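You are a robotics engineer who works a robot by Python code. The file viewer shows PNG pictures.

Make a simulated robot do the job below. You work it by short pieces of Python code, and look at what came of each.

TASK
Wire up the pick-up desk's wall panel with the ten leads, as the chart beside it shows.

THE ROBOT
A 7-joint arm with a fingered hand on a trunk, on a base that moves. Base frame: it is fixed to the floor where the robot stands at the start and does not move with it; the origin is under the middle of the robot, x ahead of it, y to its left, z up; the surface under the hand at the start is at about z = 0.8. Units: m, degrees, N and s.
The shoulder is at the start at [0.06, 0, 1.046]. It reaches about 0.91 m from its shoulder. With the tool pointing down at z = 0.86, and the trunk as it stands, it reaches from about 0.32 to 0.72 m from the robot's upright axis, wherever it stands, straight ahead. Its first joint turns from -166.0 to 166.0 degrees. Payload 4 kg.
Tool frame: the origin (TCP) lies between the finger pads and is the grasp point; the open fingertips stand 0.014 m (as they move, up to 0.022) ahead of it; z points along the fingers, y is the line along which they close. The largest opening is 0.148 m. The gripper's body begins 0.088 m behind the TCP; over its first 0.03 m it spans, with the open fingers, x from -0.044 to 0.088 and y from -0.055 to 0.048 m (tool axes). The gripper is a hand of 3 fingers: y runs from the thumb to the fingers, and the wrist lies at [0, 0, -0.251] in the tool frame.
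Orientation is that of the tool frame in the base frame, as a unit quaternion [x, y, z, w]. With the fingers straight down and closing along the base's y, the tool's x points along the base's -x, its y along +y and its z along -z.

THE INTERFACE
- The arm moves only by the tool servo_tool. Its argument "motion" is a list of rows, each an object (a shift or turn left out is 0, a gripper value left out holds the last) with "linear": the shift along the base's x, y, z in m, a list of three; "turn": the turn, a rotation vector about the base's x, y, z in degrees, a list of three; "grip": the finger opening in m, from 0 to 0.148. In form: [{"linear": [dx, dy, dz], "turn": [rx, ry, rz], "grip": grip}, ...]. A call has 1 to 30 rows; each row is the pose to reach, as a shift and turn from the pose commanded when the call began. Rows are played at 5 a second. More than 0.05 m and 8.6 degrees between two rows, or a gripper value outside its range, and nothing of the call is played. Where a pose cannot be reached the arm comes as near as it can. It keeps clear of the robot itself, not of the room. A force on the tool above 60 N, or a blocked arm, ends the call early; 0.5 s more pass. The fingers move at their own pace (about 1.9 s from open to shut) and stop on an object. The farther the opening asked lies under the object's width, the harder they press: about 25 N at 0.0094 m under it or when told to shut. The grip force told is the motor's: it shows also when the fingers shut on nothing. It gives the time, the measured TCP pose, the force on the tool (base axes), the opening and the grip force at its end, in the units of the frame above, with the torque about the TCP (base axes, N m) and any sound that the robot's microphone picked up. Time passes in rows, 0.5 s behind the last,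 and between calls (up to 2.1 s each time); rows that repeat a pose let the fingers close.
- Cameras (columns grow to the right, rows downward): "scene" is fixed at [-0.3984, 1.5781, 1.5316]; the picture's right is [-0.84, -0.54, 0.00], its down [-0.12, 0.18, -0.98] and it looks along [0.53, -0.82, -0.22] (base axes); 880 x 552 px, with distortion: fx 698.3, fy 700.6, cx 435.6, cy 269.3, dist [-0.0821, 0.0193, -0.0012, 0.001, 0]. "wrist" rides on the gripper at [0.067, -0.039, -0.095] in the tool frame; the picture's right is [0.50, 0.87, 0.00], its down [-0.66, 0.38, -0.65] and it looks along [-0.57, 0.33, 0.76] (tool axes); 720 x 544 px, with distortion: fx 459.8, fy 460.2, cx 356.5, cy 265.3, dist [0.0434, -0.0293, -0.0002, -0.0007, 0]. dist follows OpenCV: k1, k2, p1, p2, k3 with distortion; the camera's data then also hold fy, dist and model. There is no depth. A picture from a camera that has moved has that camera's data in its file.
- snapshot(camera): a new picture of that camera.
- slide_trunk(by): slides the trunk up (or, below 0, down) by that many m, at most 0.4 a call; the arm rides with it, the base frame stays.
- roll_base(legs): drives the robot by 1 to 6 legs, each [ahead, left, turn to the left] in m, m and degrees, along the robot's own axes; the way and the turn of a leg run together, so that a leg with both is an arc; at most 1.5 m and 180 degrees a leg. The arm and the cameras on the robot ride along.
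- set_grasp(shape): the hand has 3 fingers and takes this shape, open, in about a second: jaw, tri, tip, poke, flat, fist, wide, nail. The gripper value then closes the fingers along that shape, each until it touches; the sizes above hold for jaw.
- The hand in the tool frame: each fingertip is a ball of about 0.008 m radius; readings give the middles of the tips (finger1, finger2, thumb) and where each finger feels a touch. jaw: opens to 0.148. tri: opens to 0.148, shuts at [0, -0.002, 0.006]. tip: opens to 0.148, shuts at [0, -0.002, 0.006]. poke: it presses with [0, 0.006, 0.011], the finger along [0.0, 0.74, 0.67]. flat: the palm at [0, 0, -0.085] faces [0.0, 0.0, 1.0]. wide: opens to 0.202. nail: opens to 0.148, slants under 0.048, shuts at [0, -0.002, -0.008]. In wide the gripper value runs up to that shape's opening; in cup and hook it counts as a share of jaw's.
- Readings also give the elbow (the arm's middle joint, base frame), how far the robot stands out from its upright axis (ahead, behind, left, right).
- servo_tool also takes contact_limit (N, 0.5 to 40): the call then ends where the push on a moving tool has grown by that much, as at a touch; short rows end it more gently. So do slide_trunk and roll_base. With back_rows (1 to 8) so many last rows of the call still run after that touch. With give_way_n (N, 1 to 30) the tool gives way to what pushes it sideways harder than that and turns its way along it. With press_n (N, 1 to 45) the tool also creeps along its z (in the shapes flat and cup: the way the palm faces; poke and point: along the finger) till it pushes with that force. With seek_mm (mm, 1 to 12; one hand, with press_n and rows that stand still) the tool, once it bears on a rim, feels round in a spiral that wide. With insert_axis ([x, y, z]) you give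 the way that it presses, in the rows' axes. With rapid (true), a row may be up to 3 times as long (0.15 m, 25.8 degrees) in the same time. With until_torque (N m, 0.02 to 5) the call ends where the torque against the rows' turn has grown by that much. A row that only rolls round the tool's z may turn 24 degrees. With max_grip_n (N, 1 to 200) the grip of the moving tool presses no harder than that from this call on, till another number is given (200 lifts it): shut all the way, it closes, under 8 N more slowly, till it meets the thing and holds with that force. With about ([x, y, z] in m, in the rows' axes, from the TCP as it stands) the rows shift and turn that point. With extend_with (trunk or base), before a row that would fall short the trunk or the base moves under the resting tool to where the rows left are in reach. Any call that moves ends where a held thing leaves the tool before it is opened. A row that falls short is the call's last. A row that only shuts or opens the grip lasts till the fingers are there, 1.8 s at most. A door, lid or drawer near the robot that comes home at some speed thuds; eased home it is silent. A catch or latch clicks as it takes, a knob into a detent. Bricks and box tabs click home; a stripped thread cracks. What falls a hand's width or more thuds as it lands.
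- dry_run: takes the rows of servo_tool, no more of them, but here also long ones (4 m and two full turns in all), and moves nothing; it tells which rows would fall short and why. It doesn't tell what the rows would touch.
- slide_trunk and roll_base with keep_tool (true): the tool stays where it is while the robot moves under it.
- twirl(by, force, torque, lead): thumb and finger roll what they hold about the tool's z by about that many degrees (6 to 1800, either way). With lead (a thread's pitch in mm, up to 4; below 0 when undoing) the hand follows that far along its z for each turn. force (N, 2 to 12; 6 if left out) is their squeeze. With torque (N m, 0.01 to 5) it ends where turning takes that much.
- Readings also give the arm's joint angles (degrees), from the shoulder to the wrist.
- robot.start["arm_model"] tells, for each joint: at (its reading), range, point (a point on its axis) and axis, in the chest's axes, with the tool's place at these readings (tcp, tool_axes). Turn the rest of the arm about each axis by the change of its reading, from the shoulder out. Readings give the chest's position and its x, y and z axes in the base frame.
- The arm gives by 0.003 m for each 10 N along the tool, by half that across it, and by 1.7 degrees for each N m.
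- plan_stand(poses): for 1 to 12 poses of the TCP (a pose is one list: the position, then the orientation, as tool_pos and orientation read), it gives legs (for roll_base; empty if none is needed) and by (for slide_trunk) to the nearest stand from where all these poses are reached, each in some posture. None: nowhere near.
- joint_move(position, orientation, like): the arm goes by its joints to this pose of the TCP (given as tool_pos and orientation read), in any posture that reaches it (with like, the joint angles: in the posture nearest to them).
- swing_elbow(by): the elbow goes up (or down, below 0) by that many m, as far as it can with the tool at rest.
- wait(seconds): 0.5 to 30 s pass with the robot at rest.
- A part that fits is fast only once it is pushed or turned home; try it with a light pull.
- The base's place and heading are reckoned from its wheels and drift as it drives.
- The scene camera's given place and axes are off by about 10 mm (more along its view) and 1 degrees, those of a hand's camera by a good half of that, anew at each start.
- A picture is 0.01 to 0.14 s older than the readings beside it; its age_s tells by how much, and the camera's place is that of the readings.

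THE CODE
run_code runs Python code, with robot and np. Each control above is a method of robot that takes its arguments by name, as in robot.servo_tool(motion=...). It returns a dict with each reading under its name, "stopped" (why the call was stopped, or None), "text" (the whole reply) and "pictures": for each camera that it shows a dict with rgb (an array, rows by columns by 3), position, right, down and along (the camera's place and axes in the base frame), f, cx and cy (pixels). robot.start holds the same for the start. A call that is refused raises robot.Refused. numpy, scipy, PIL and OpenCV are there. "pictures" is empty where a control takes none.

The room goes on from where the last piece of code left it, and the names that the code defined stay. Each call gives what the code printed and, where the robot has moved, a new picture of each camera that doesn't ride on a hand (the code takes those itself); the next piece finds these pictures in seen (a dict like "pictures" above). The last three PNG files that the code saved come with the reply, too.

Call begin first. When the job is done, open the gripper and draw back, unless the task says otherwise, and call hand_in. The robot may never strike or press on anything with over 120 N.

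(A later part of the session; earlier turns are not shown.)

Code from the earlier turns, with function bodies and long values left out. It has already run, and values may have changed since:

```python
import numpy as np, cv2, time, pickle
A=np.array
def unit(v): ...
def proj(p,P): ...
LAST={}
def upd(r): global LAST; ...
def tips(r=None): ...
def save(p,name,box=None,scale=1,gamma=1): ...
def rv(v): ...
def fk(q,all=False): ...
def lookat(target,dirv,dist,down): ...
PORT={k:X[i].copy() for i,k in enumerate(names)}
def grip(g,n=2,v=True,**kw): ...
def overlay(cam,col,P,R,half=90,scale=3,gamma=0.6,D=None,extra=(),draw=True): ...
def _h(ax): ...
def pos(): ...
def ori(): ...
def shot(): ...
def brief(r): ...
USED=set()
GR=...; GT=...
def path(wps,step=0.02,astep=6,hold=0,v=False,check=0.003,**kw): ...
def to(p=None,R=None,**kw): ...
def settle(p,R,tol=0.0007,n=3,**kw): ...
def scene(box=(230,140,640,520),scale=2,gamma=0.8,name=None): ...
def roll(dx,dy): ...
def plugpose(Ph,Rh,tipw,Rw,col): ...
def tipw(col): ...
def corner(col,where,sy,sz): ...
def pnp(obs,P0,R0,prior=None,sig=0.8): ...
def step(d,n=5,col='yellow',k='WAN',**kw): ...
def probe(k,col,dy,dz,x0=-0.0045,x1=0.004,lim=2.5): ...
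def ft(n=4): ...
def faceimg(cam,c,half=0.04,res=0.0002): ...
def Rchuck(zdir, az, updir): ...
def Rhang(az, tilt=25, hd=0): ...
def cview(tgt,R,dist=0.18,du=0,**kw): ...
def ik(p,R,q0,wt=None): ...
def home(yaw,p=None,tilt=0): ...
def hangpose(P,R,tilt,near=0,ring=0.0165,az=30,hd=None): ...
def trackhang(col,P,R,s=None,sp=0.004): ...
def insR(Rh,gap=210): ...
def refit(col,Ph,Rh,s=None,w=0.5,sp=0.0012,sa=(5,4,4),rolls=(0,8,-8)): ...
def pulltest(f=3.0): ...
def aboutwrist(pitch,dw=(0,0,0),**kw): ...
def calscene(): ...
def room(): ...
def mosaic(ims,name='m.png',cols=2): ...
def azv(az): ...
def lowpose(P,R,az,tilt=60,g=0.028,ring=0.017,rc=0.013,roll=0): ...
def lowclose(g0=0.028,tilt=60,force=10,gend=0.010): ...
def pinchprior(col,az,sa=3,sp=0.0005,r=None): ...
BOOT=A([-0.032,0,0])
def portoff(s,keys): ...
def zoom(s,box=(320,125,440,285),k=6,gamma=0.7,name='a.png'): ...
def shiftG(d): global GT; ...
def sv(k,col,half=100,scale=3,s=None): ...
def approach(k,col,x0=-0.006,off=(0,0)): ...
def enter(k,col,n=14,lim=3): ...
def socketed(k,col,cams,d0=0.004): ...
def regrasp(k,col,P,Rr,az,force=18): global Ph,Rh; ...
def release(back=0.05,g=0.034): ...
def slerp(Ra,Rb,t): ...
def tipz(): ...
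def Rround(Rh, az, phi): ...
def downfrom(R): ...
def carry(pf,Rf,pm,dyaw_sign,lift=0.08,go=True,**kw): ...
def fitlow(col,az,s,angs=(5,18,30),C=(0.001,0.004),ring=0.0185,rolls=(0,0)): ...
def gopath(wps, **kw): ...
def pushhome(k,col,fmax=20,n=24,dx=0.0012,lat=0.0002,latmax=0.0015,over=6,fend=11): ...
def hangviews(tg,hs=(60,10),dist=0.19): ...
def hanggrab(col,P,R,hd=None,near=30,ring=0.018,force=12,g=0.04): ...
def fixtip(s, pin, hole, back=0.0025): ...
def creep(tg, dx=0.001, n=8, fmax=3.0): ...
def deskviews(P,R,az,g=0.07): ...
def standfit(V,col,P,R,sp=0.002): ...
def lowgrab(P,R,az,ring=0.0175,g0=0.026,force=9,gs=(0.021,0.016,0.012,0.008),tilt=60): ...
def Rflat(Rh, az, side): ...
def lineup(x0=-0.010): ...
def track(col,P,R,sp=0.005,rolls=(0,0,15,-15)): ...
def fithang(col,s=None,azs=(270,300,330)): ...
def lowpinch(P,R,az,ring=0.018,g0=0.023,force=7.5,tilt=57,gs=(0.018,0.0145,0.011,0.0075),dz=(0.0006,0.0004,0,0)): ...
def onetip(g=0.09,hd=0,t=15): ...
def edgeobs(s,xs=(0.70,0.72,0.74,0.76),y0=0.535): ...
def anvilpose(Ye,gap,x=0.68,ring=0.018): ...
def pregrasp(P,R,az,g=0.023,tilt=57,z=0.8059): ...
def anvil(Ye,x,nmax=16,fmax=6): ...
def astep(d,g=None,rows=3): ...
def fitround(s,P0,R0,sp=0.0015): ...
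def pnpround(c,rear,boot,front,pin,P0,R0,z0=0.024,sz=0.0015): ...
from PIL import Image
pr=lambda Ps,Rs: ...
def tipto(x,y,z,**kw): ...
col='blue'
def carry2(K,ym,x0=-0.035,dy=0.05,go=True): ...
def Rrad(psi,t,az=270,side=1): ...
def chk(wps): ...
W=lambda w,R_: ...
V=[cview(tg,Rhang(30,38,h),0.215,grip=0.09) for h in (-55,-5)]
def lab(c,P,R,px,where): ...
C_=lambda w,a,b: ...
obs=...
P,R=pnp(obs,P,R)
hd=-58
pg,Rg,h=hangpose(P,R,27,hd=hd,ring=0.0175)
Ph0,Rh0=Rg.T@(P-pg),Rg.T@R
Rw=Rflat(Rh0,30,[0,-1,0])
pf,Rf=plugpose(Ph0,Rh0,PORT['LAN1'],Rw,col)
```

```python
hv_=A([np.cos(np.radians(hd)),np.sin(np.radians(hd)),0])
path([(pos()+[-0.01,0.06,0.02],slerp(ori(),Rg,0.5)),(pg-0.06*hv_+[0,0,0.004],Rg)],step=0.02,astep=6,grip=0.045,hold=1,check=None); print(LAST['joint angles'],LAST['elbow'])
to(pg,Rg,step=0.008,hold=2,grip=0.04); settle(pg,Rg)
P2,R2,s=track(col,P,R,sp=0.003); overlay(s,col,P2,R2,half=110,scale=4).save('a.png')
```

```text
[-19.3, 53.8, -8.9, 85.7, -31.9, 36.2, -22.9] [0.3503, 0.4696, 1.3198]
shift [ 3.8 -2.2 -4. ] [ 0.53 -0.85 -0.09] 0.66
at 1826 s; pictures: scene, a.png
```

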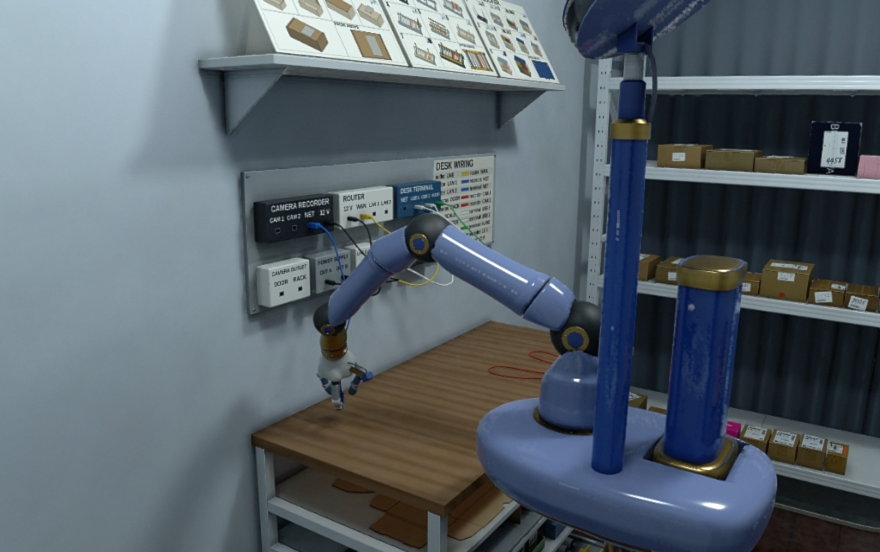

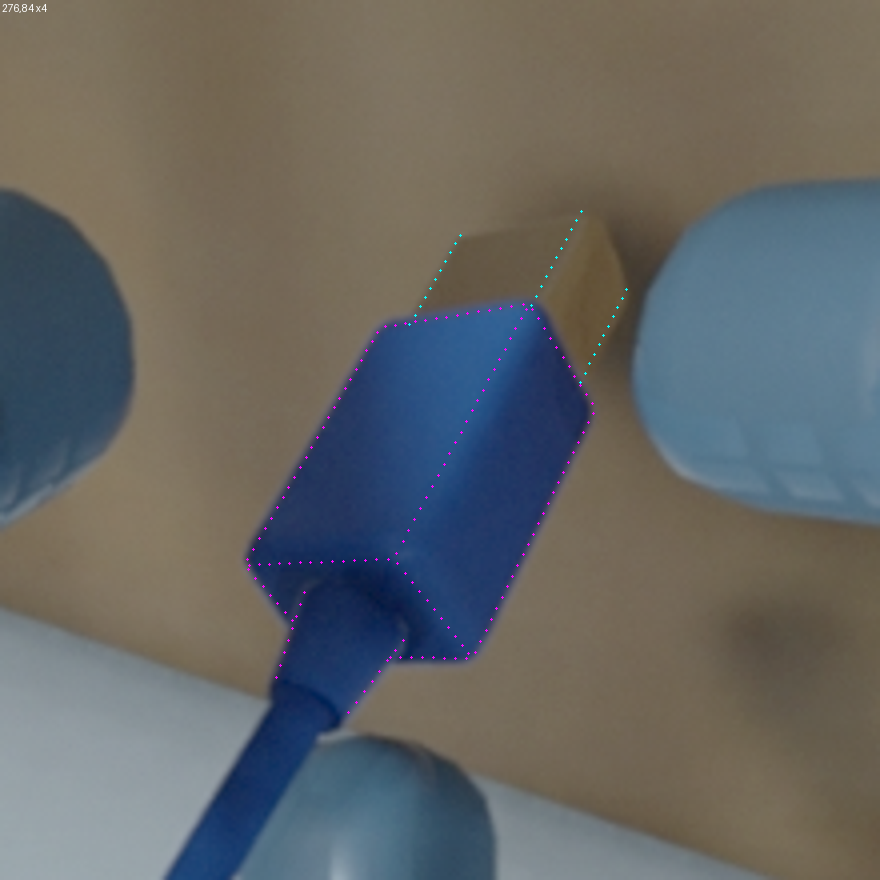

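```python
to(pg+[0.001,-0.001,-0.0005],Rg,hold=1); grip(0,n=3,max_grip_n=12); print(tips().round(4).tolist())
s=shot(); Ph,Rh,c=fitlow(col,30,s,angs=(10,20,28),C=(-0.003,0.005),rolls=(90,90)); print(Ph-0.0175*Rh[:,0])
mosaic([overlay(c,col,Ph,Rh,half=100,scale=4),zoom(s,(300,130,440,290),5,name=None)],'a.png')
```

```text
t=1829 pos=[0.6775 0.3595 0.8702] F=[0.02, 0.25, 0.14] gap=0.0094 gf=11.7 touch:[[.0035,.002,.0075],[-.008,.0029,.0061],[-.0026,-.0084,.0051]]
[[0.0096, 0.0048, 0.0053], [-0.0115, 0.0072, 0.0052], [-0.0003, -0.0115, 0.0055]]
in hand [0.002  0.0021 0.0217] [0.344 0.207 0.916] [ 0.819  0.41  -0.401] [0.4, 0.4, 0.4]
[-0.0041 -0.0015  0.0057]
at 1829 s; pictures: scene, a.png
```

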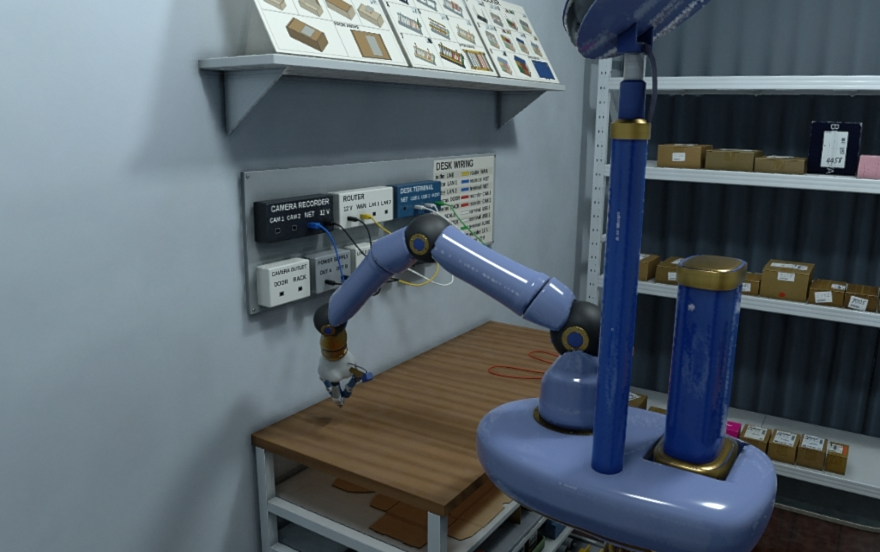

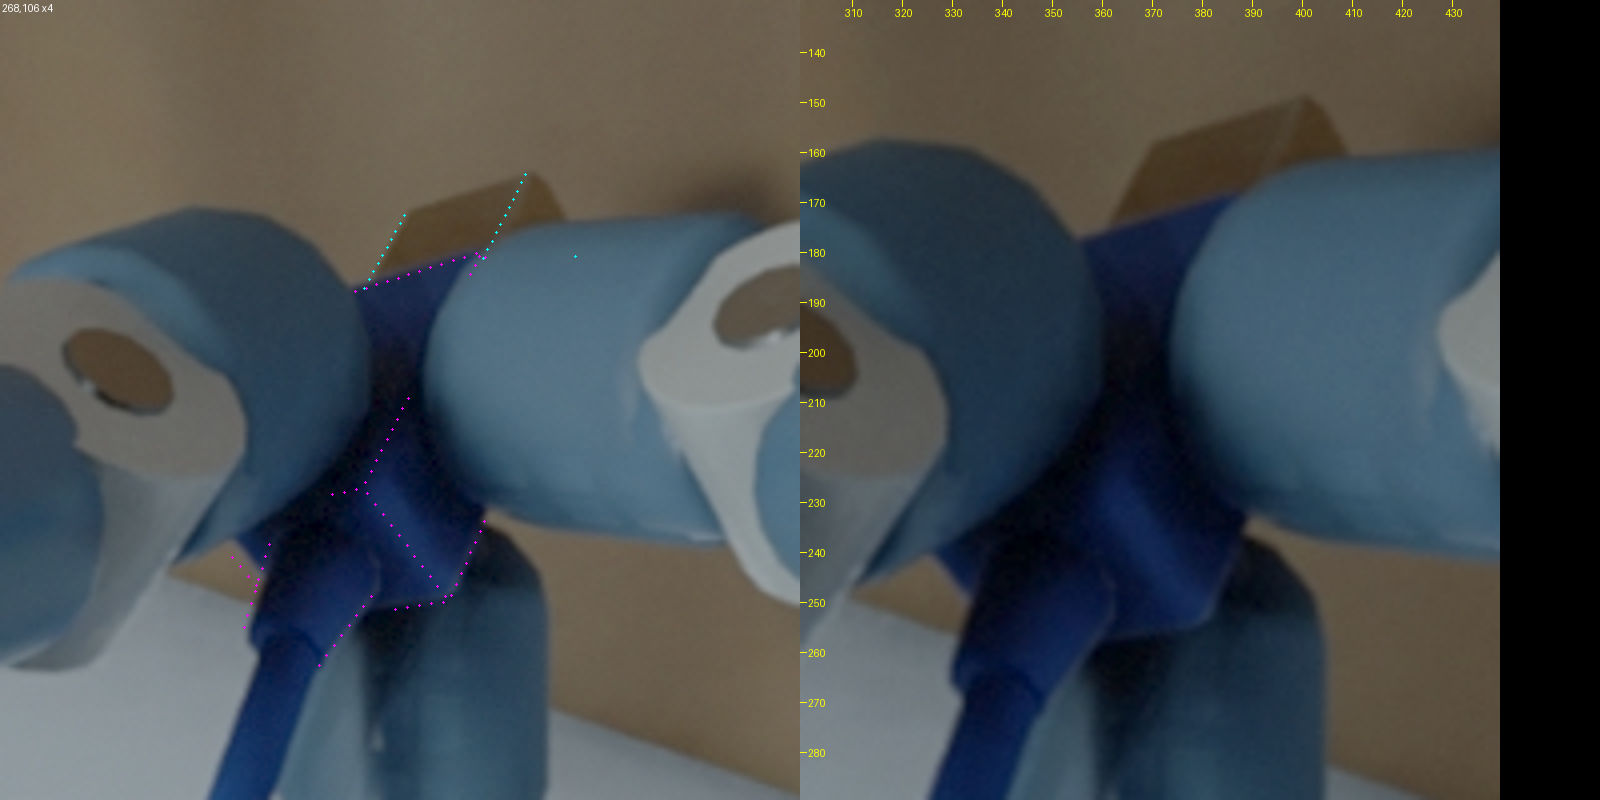

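```python
K='LAN1'
def Rhr(t,hd,roll_): 
    R_=Rhang(30,t,hd); return rv(R_[:,2]*roll_)@R_
wps=[(A([0.62,0.40,0.91]),Rhr(30,-45,0)),(A([0.56,0.43,0.98]),Rhr(30,-25,0)),(A([0.52,0.44,1.09]),Rhr(35,-5,-5)),(A([0.52,0.42,1.22]),Rhr(42,8,-20)),(A([0.53,0.39,1.33]),Rhr(52,15,-40))]
chk(wps)
gopath(wps,step=0.015,astep=4,hold=1,v=True); print(LAST['joint angles'])
s=shot(); mosaic([save(s,None,None,1,0.7),scene((270,100,470,350),2.6)],'a.png')
```

```text
[-19.  44.  -8. 101. -47.  27. -21.] 0.0 tcp [0.62 0.4  0.91] wrist [0.531 0.489 1.127]
[-21.  25.  -8. 120. -53.  19. -33.] 0.0 tcp [0.56 0.43 0.98] wrist [0.446 0.483 1.197]
[-20.   3.  -8. 129. -32.  17. -81.] 0.0 tcp [0.52 0.44 1.09] wrist [0.377 0.453 1.296]
[ -12.  -11.   -9.  121.    5.   28. -150.] 0.0 tcp [0.52 0.42 1.22] wrist [0.354 0.397 1.407]
[ -51.  -22.  -44.  110.   -7.   35. -170.] 0.08 tcp [0.53 0.39 1.33] wrist [0.339 0.339 1.485]
t=1838 pos=[0.5293 0.3895 1.3308] F=[-0.3, -0.1, 0.8] gap=0.0099 gf=12.0 touch:[[.0027,.0008,.0067],[-.0088,.0019,.0054],[-.0035,-.0083,.0048]]
[-47.2, -21.2, -41.8, 110.4, -3.0, 34.6, -173.6]
at 1838 s; pictures: scene, a.png
```

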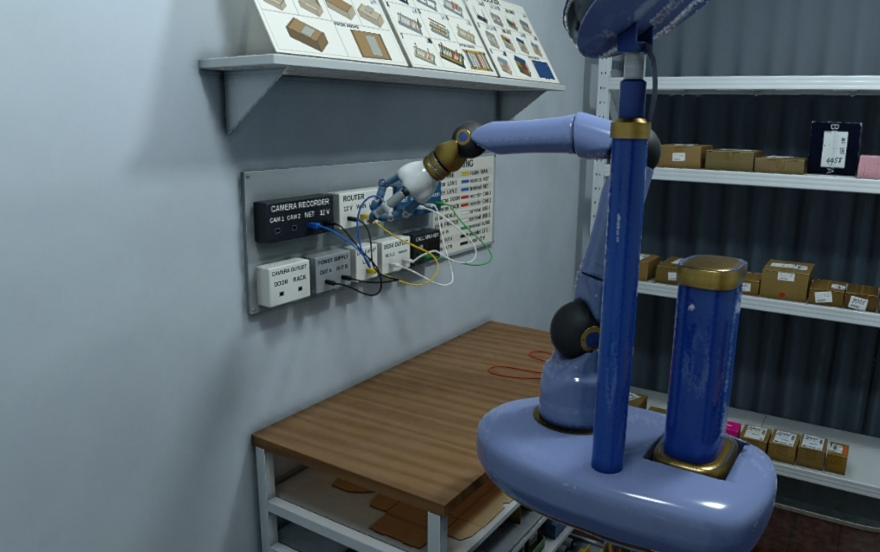

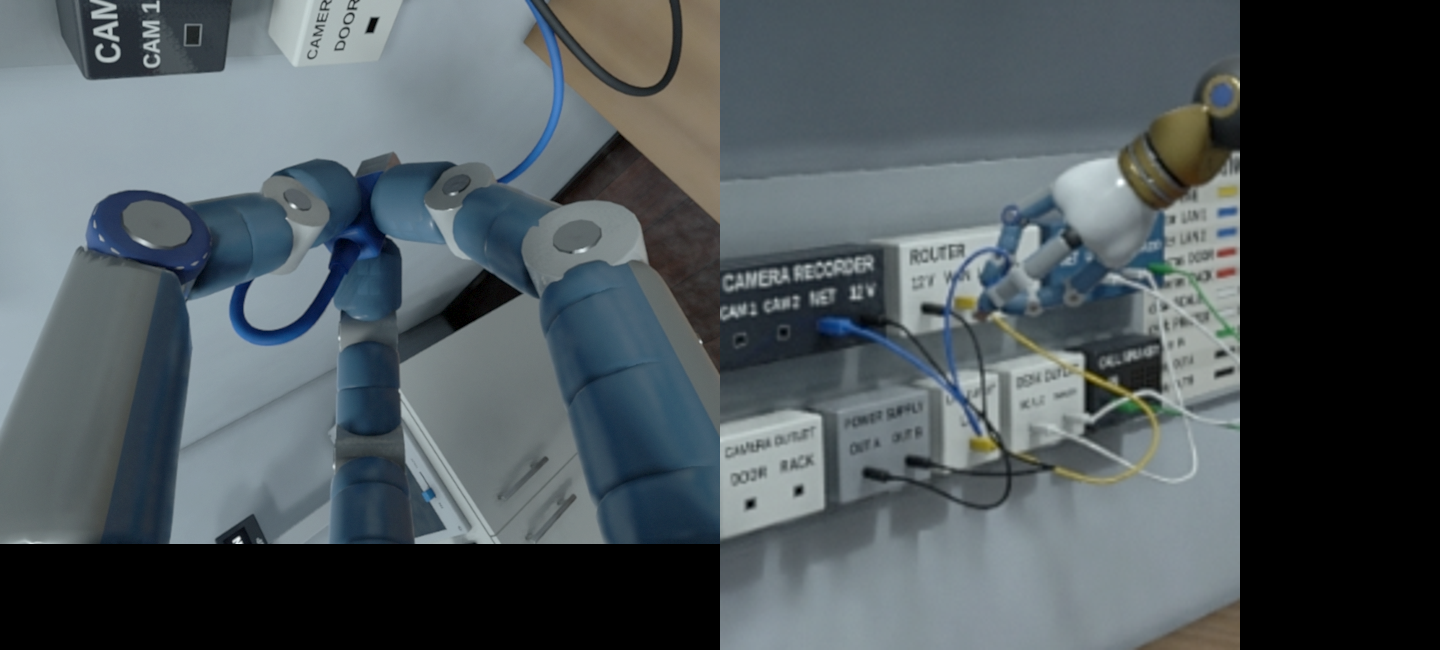

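```python
r=upd(robot.roll_base(legs=[[0,-0.22,0]],contact_limit=4)); print(brief(r),r['stopped'],(GR@A(r['chest position'])+GT).round(3))
Rw=Rflat(Rh,30,[0,-1,0]); pf,Rf=plugpose(Ph,Rh,PORT[K]+[-0.06,-0.005,0.03],Rw,col)
def fkw(q):
    h=GR@_h(LAST['chest axes']); c=GR@A(LAST['chest position'])+GT; P_,Q_=fk(q); return c+h@P_,h@Q_
q0=A(LAST['joint angles']); print(q0)
for g in ([-21,20,-50,110,-51,-72,-153],[0,15,-25,110,-55,-60,-160]):
    q1,e=ik(pf,Rf,g); print(q1.round(0),e)
    for u in np.linspace(0,1,7): p_,R_=fkw(q0+(q1-q0)*u); print('  ',p_.round(3),R_[:,2].round(2),(R_@azv(210)).round(2))
mosaic([save(shot(),None,None,1,0.7),scene((270,100,520,350),2.6)],'a.png')
```

```text
t=1843 pos=[0.5245 0.1653 1.3308] F=[0.2, -0.1, -0.1] gap=0.0100 gf=11.7 touch:[[.003,.0012,.0067],[-.0093,.0024,.0058],[-.0028,-.0082,.0043]] None [-0.001  0.17   1.151]
[ -47.1  -21.1  -41.8  110.5   -3.    34.5 -173.6]
[ -21.   19.  -50.  114.  -54.  -69. -156.] 0.0001529596279396109
   [0.524 0.165 1.331] [ 0.76  0.2  -0.62] [0.29 0.74 0.61]
   [0.58  0.114 1.345] [ 0.89  0.01 -0.46] [0.27 0.8  0.54]
   [0.619 0.079 1.364] [ 0.96 -0.09 -0.28] [0.21 0.87 0.45]
   [0.646 0.067 1.377] [ 0.99 -0.08 -0.11] [0.11 0.94 0.33]
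   [0.662 0.075 1.373] [1.   0.03 0.01] [-0.03  0.98  0.2 ]
   [0.665 0.095 1.35 ] [0.98 0.2  0.05] [-0.2   0.97  0.09]
   [0.653 0.118 1.31 ] [0.92 0.4  0.03] [-0.4   0.91  0.05]
[  -1.   15.  -25.  114.  -57.  -62. -161.] 9.504694606196927e-05
   [0.524 0.165 1.331] [ 0.76  0.2  -0.62] [0.29 0.74 0.61]
   [0.573 0.119 1.353] [ 0.89  0.01 -0.46] [0.26 0.81 0.52]
   [0.61  0.091 1.375] [ 0.96 -0.08 -0.28] [0.19 0.89 0.41]
   [0.638 0.082 1.385] [ 0.99 -0.06 -0.12] [0.09 0.96 0.28]
   [0.657 0.089 1.377] [ 1.    0.05 -0.02] [-0.04  0.99  0.15]
   [0.663 0.103 1.35 ] [0.98 0.21 0.02] [-0.21  0.97  0.07]
   [0.653 0.118 1.31 ] [0.92 0.4  0.03] [-0.4   0.91  0.05]
at 1843 s; pictures: scene, a.png
```

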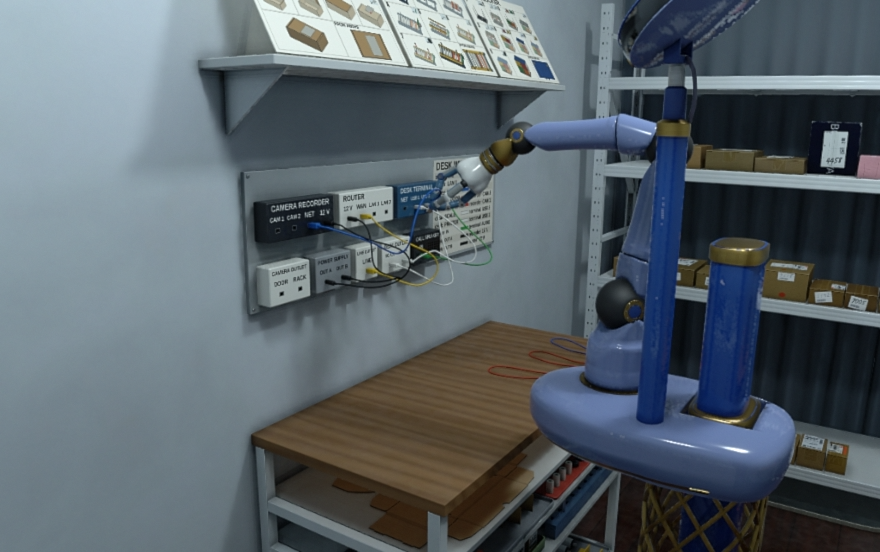

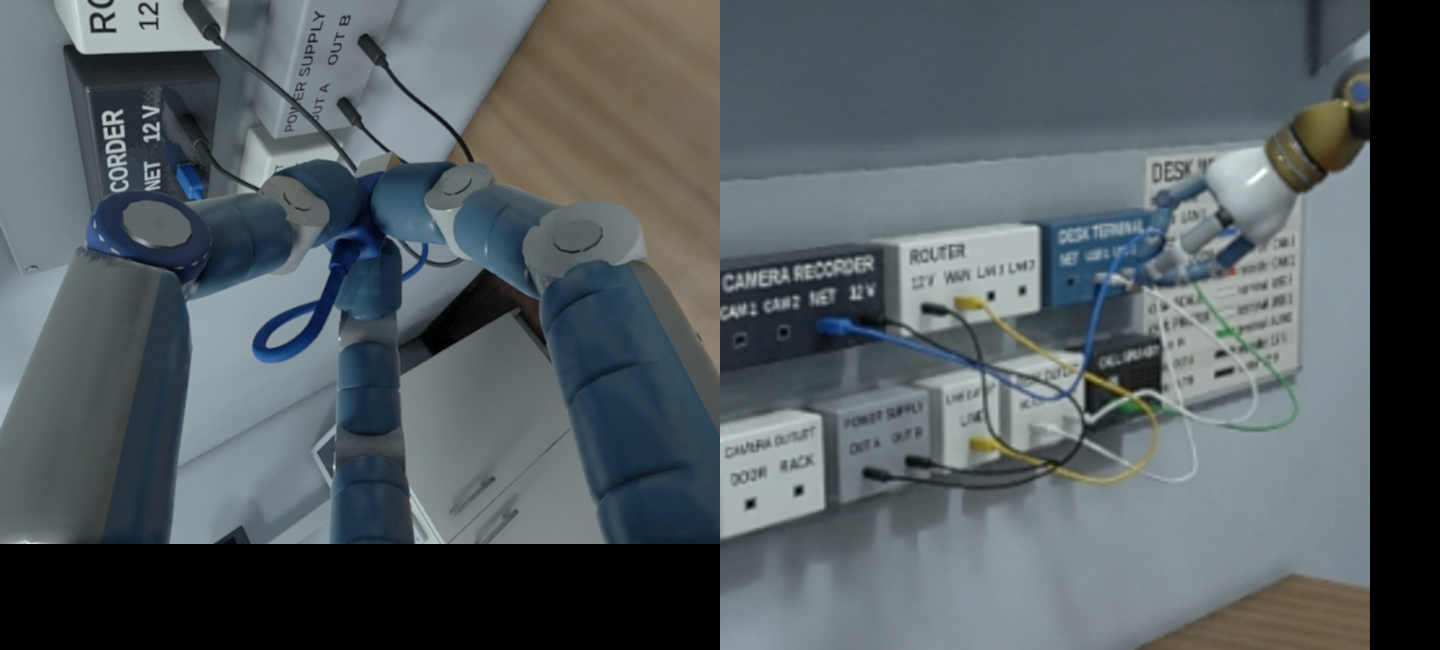

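```python
q1,e=ik(pf,Rf,[-10,17,-38,110,-55,-65,-158])
wps=[]
for u in np.linspace(0,1,7)[1:]:
    p_,R_=fkw(q0+(q1-q0)*u); p_[1]=max(p_[1],0.105); wps.append((p_,R_))
wps[-1]=(pf,Rf); wps.append(plugpose(Ph,Rh,PORT[K]+[-0.035,0,0.002],Rw,col))
gopath(wps,step=0.012,astep=4,hold=3,v=True); print(LAST['joint angles'])
s=shot(); d=portoff(s,[K,'LAN2']); P1,R1,c=fitlow(col,30,s,angs=(14,24),C=(-0.004,0.005),rolls=(90,90)); print(P1-0.0175*R1[:,0],tips().round(4).tolist())
mosaic([overlay(c,col,P1,R1,half=100,scale=4),save(s,None,None,1.2,0.7)],'a.png')
```

```text
t=1851 pos=[0.6767 0.1241 1.2821] F=[-0.16, 0.06, -0.25] gap=0.0101 gf=12.7 touch:[[.0026,.0014,.0073],[-.0094,.0017,.0064],[-.0021,-.0083,.0049]]
[12.6, 19.1, -7.8, 111.5, -54.3, -59.9, -167.4]
port offsets {'LAN1': array([0.3, 0.1])}
in hand [0.0002 0.0005 0.022 ] [0.253 0.15  0.956] [ 0.815  0.498 -0.294] [0.43, 0.43]
[-0.0042 -0.0022  0.0053] [[0.0081, 0.0037, 0.0053], [-0.0108, 0.0057, 0.0064], [0.0004, -0.0117, 0.0051]]
at 1851 s; pictures: scene, a.png
```

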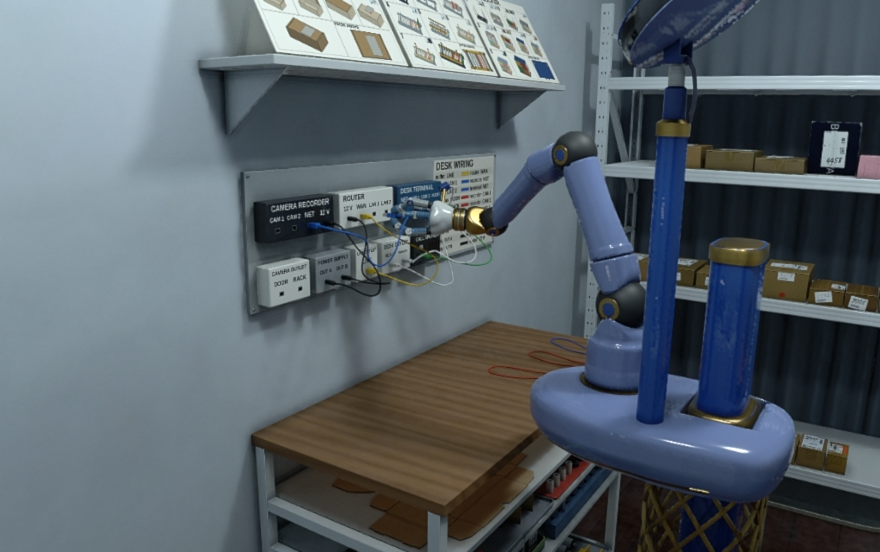

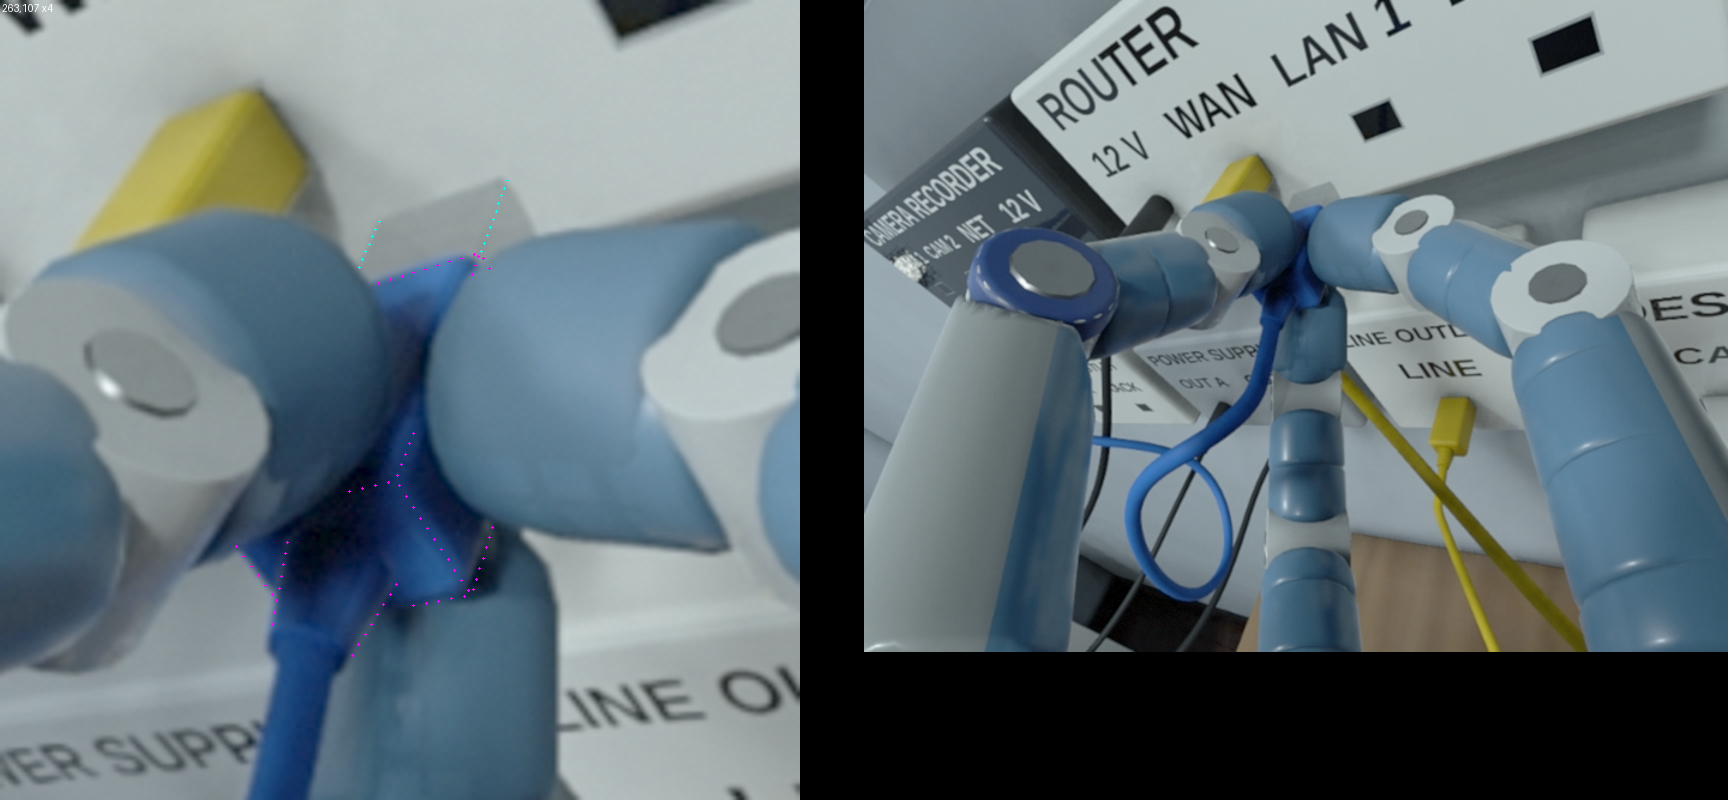

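```python
shiftG(d[K]); Ph,Rh=P1,R1; Rw=Rflat(Rh,30,[0,-1,0])
approach(K,col,x0=-0.012); s=shot(); P1,R1,c=refit(col,Ph,Rh,s=s,rolls=(0,4,-4),sa=(3,3,3)); print(LAST['joint angles'])
mosaic([overlay(c,col,P1,R1,half=85,scale=5),zoom(s,(310,110,440,280),5,name=None)],'a.png')
```

```text
tip-port [-10.3  -0.2   0.2]
in hand [-0.0007  0.0004  0.0231] [0.227 0.142 0.963] [ 0.794  0.545 -0.268] 0.45
[3.6, 20.0, -14.0, 109.5, -46.3, -52.9, -173.1]
at 1853 s; pictures: scene, a.png
```

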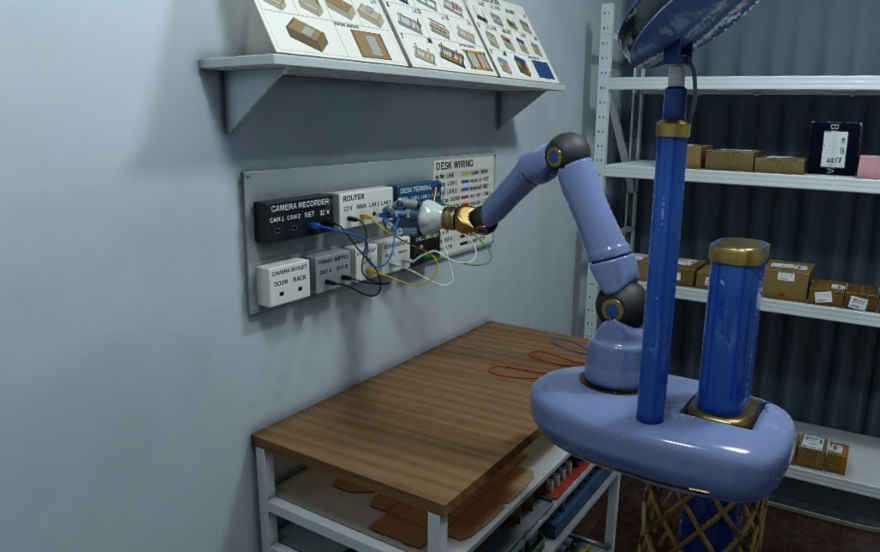

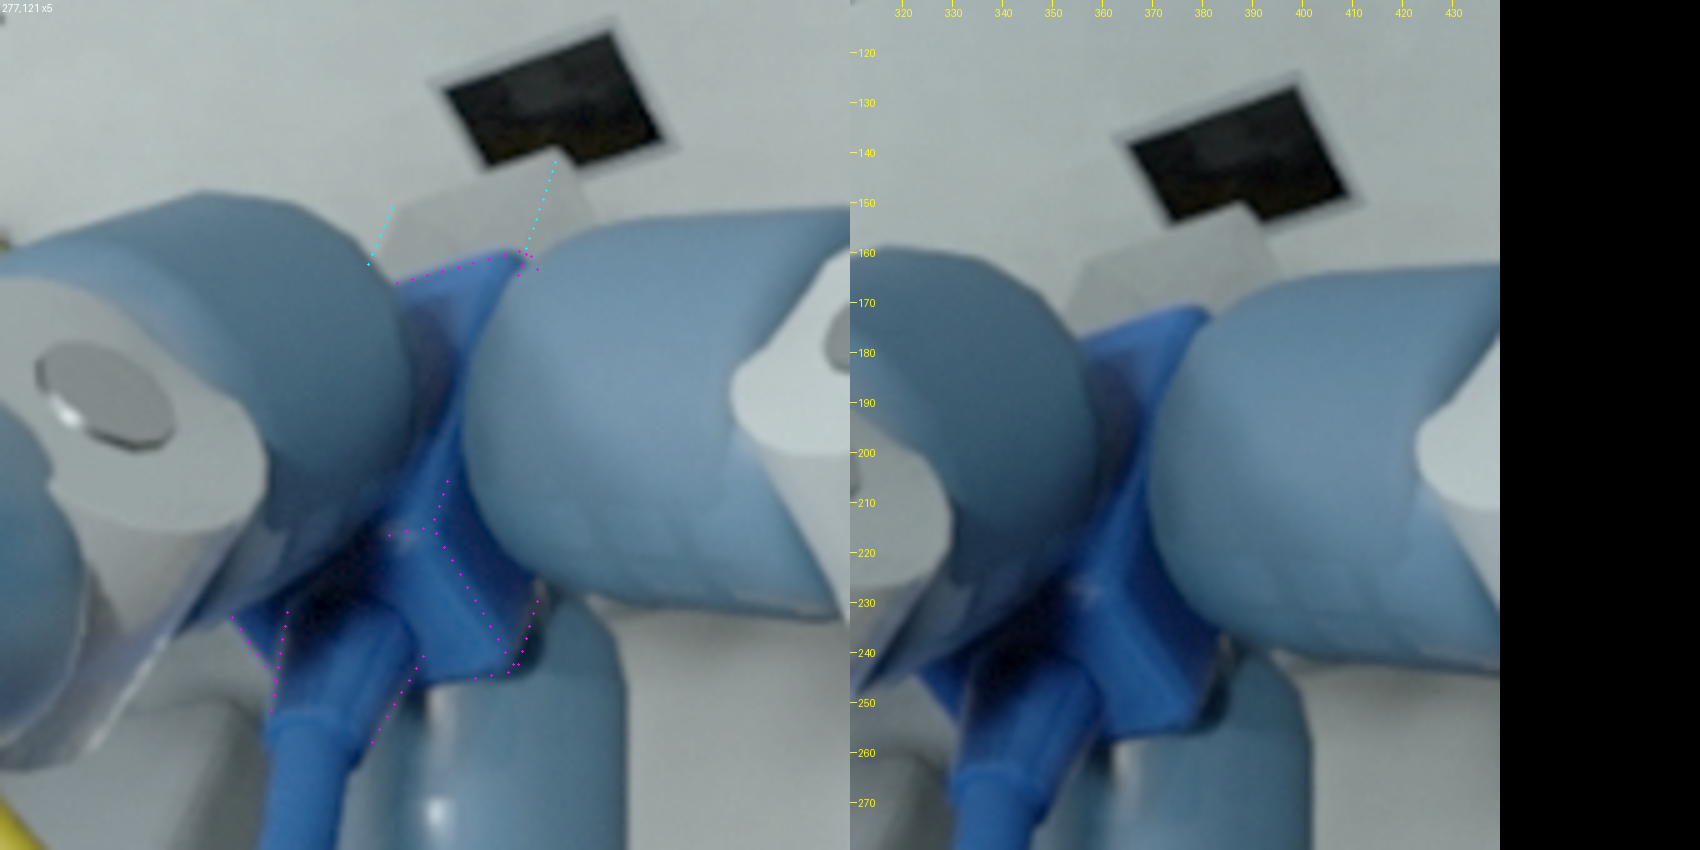

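```python
def autoobs(c,P,R,pts):
    return [(c,lab(c,P,R,A(px),w),px) for w,px in pts]
obs=autoobs(c,Ph,Rh,[('tip',(356,161.5)),('tip',(388.3,150)),('front',(380,170.8)),('rear',(379,255.5)),('rear',(360.5,226))])+[(c,BOOT,(338,268))]
P1,R1=pnp(obs,Ph,Rh,pinchprior(col,30)); print(P1,R1[:,0].round(3),R1[:,1].round(3))
Ph,Rh=P1,R1; Rw=Rflat(Rh,30,[0,-1,0])
tg,im=lineup(x0=-0.012); creep(tg,n=12,fmax=4)
s=shot(); mosaic([im,sv(K,col,half=75,scale=5,s=s)],'a.png'); print(((tipw(col)-PORT[K])*1000).round(1),brief(LAST))
```

```text
pnp res [ 0.  -0.4 -0.2  0.7  0.5 -0.  -0.3 -1.  -0.6  0.4  0.6  0.3]
[ 0.     -0.      0.0217] [0.251 0.148 0.957] [ 0.817  0.497 -0.292]
tip-port [-12.4  -0.5   0.1]
port offsets {'LAN1': array([-0.4,  0.3])}
-2.9,0.6,-0.2:-0.4 | -2.4,-0.4,-0.4:-0.1 | -1.3,0.3,0.8:0.6 | -0.1,0.0,-0.4:0.3 | 0.2,-0.3,0.1:1.2 | 0.7,-0.9,0.5:2.2 | 1.6,-1.3,0.2:3.0 | 2.4,-1.1,0.2:3.4 | 4.1,-0.7,0.4:3.1 | 4.1,-0.7,0.4:3.0 | 5.4,-0.5,1.0:4.4
[ 5.4 -0.5  1. ] t=1866 pos=[0.7185 0.1229 1.2811] F=[-4.44, -1.04, -0.53] gap=0.0102 gf=12.0 touch:[[.003,.0016,.0051],[-.0085,.0016,.005],[-.0021,-.0083,.0053]]
at 1866 s; pictures: scene, a.png
```

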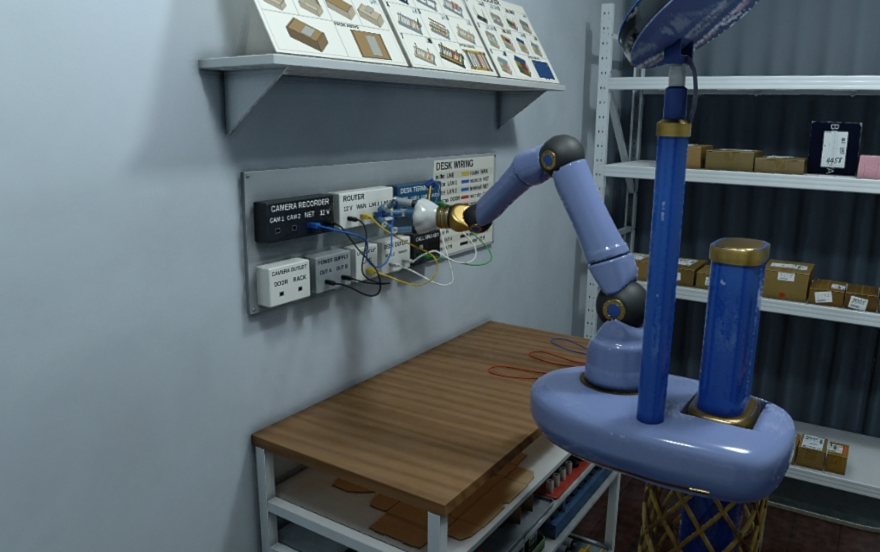

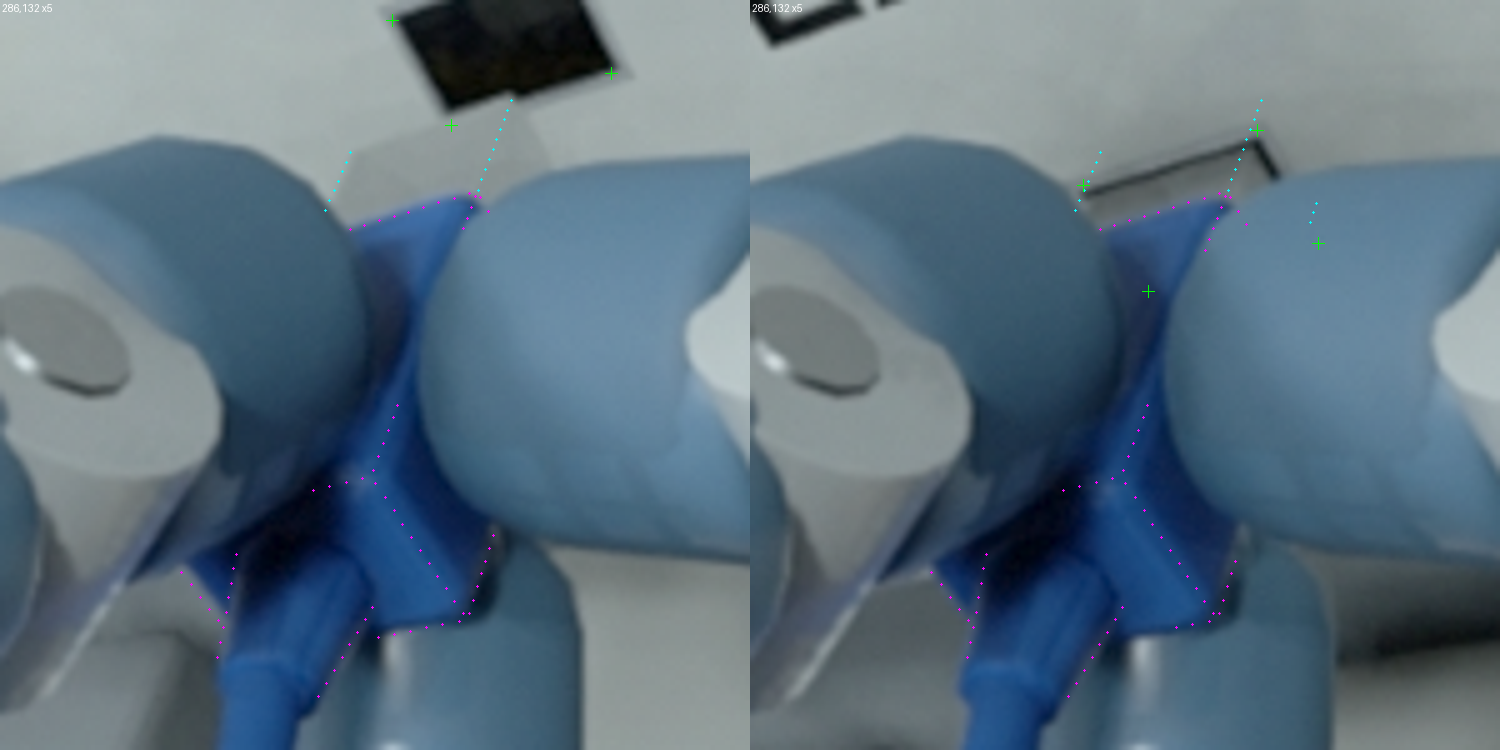

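```python
grip(0,n=2,max_grip_n=15); ok=pushhome(K,col,fmax=19,n=22,over=5,fend=13); print(ok)
im=sv(K,col,half=90,scale=3)
if ok:
    pulltest(2.0); release(back=0.025,g=0.04); USED.add(K)
s=shot(); mosaic([im,save(s,None,None,1,0.7),scene((290,160,500,330),3)],'a.png',3)
```

```text
t=1867 pos=[0.7188 0.1227 1.2806] F=[-4.31, -0.7, -0.34] gap=0.0103 gf=15.3 touch:[[.0021,.001,.0055],[-.0088,.0019,.005],[-.0014,-.0077,.0046]]
5.5:4(-1.1,0.0) | 6.4:6(-0.7,0.5) | 7.1:7(-1.5,0.6) | 7.6:9(-0.7,0.4) | 9.2:10(-0.8,0.1) | 9.6:11(-0.8,-0.2) | 10.7:13(-1.4,-0.4) | 13.2:10(-1.6,0.6) | 14.5:10(-1.0,-0.2) heard: snap | 14.5:11(-1.2,0.8) | 15.0:12(-1.1,0.5) | 15.4:14(-1.5,-0.6)
t=1877 pos=[0.7285 0.1217 1.2809] F=[-13.97, -1.51, -0.6] gap=0.0106 gf=15.6 touch:[[.0009,.0012,.005],[-.0074,.0027,.0049],[-.0022,-.0074,.0048]]
True
pull -0.2:-9.5 | -0.8:-5.5 | -0.4:-2.9 | -0.6:-0.3 | -0.7:1.4 | -1.8:3.5
t=1885 pos=[0.7    0.1224 1.2788] F=[-0.1, 0.3, 1.2] gap=0.0401 gf=0.0
at 1885 s; pictures: scene, a.png
```

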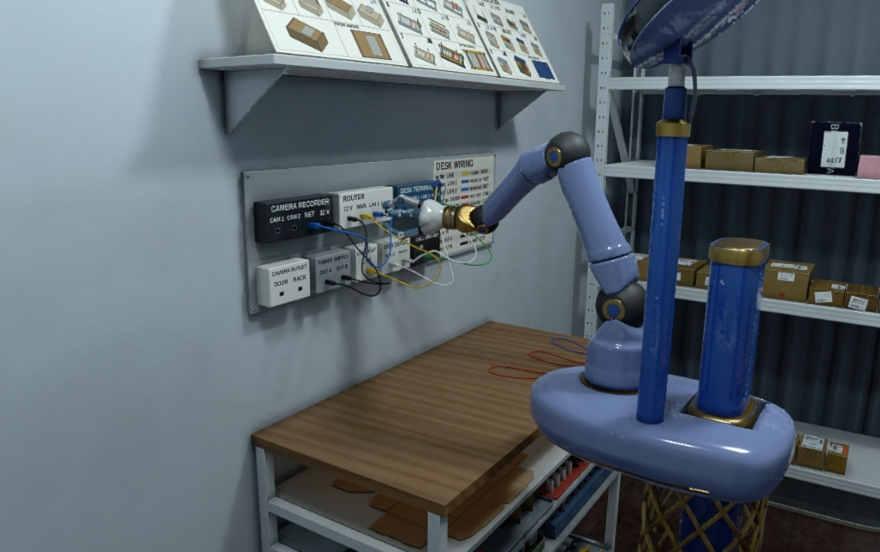

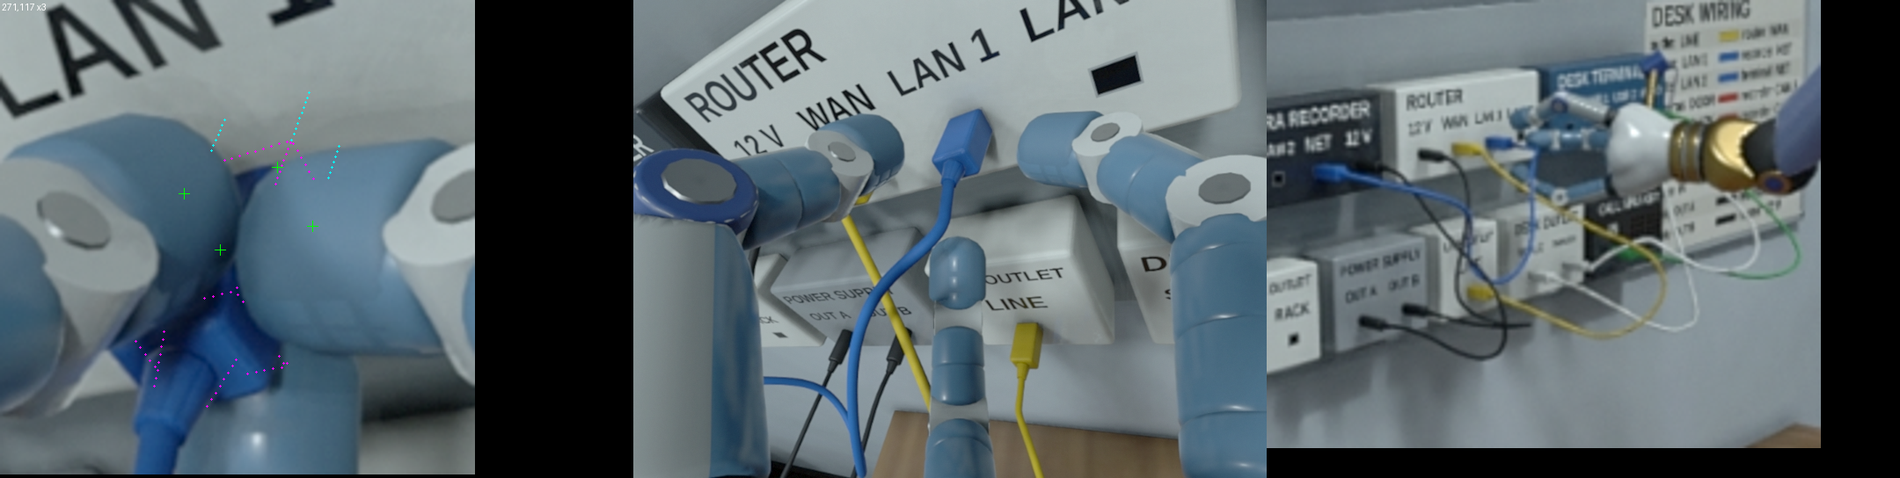

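```python
to(pos()+[-0.04,-0.025,0.02],step=0.007,contact_limit=2.5,check=None,v=True)
to(pos()+[-0.03,-0.01,0.04],step=0.012,contact_limit=2.5,check=None,v=True)
qa=A(LAST['joint angles']); qb=A([-5,-12,-10,112,-3,45,-150]); print(qa)
wps=[fkw(qa+(qb-qa)*u) for u in np.linspace(0,1,6)[1:]]; print([w[0].round(2).tolist() for w in wps])
path(wps,step=0.025,astep=7,v=True)
home(0,p=[0.38,0.15,1.15])
roll(0,-0.47)
d_=unit([1,-0.05,-0.25]); p_,R_=lookat([0.78,-0.36,1.25],d_,0.42,A([0,0,1.])); print(p_)
path([(p_,R_)],hold=3,grip=0.145,step=0.03,astep=8); s=shot()
Image.fromarray(s['rgb']).rotate(180).resize((1440,1088),Image.LANCZOS).save('a.png')
```

```text
t=1888 pos=[0.6599 0.0975 1.3002] F=[-0.8, -0.7, 0.1] gap=0.0401 gf=0.1
t=1890 pos=[0.6306 0.0881 1.3387] F=[1.0, -0.3, -0.3] gap=0.0401 gf=0.0
[   4.4    6.2  -20.4  115.9  -59.2  -52.  -162.9]
[[0.64, 0.05, 1.35], [0.62, 0.02, 1.34], [0.59, 0.02, 1.31], [0.55, 0.05, 1.28], [0.49, 0.11, 1.26]]
t=1894 pos=[0.4899 0.1108 1.2582] F=[0.7, 0.4, -0.2] gap=0.0401 gf=0.0
t=1895 pos=[0.38   0.1495 1.1486] F=[0.2, -0.1, 0.3] gap=0.0400 gf=0.0 [-1.7, -4.9, -3.6, 117.0, -0.5, 68.0, -92.7]
t=1898 pos=[ 0.3713 -0.3192  1.1483] F=[0.0, -0.3, -0.6] gap=0.0400 gf=0.1 base [-0.009 -0.299  1.148]
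[ 0.4913 -0.3455  1.3189]
at 1901 s; pictures: scene, a.png
```

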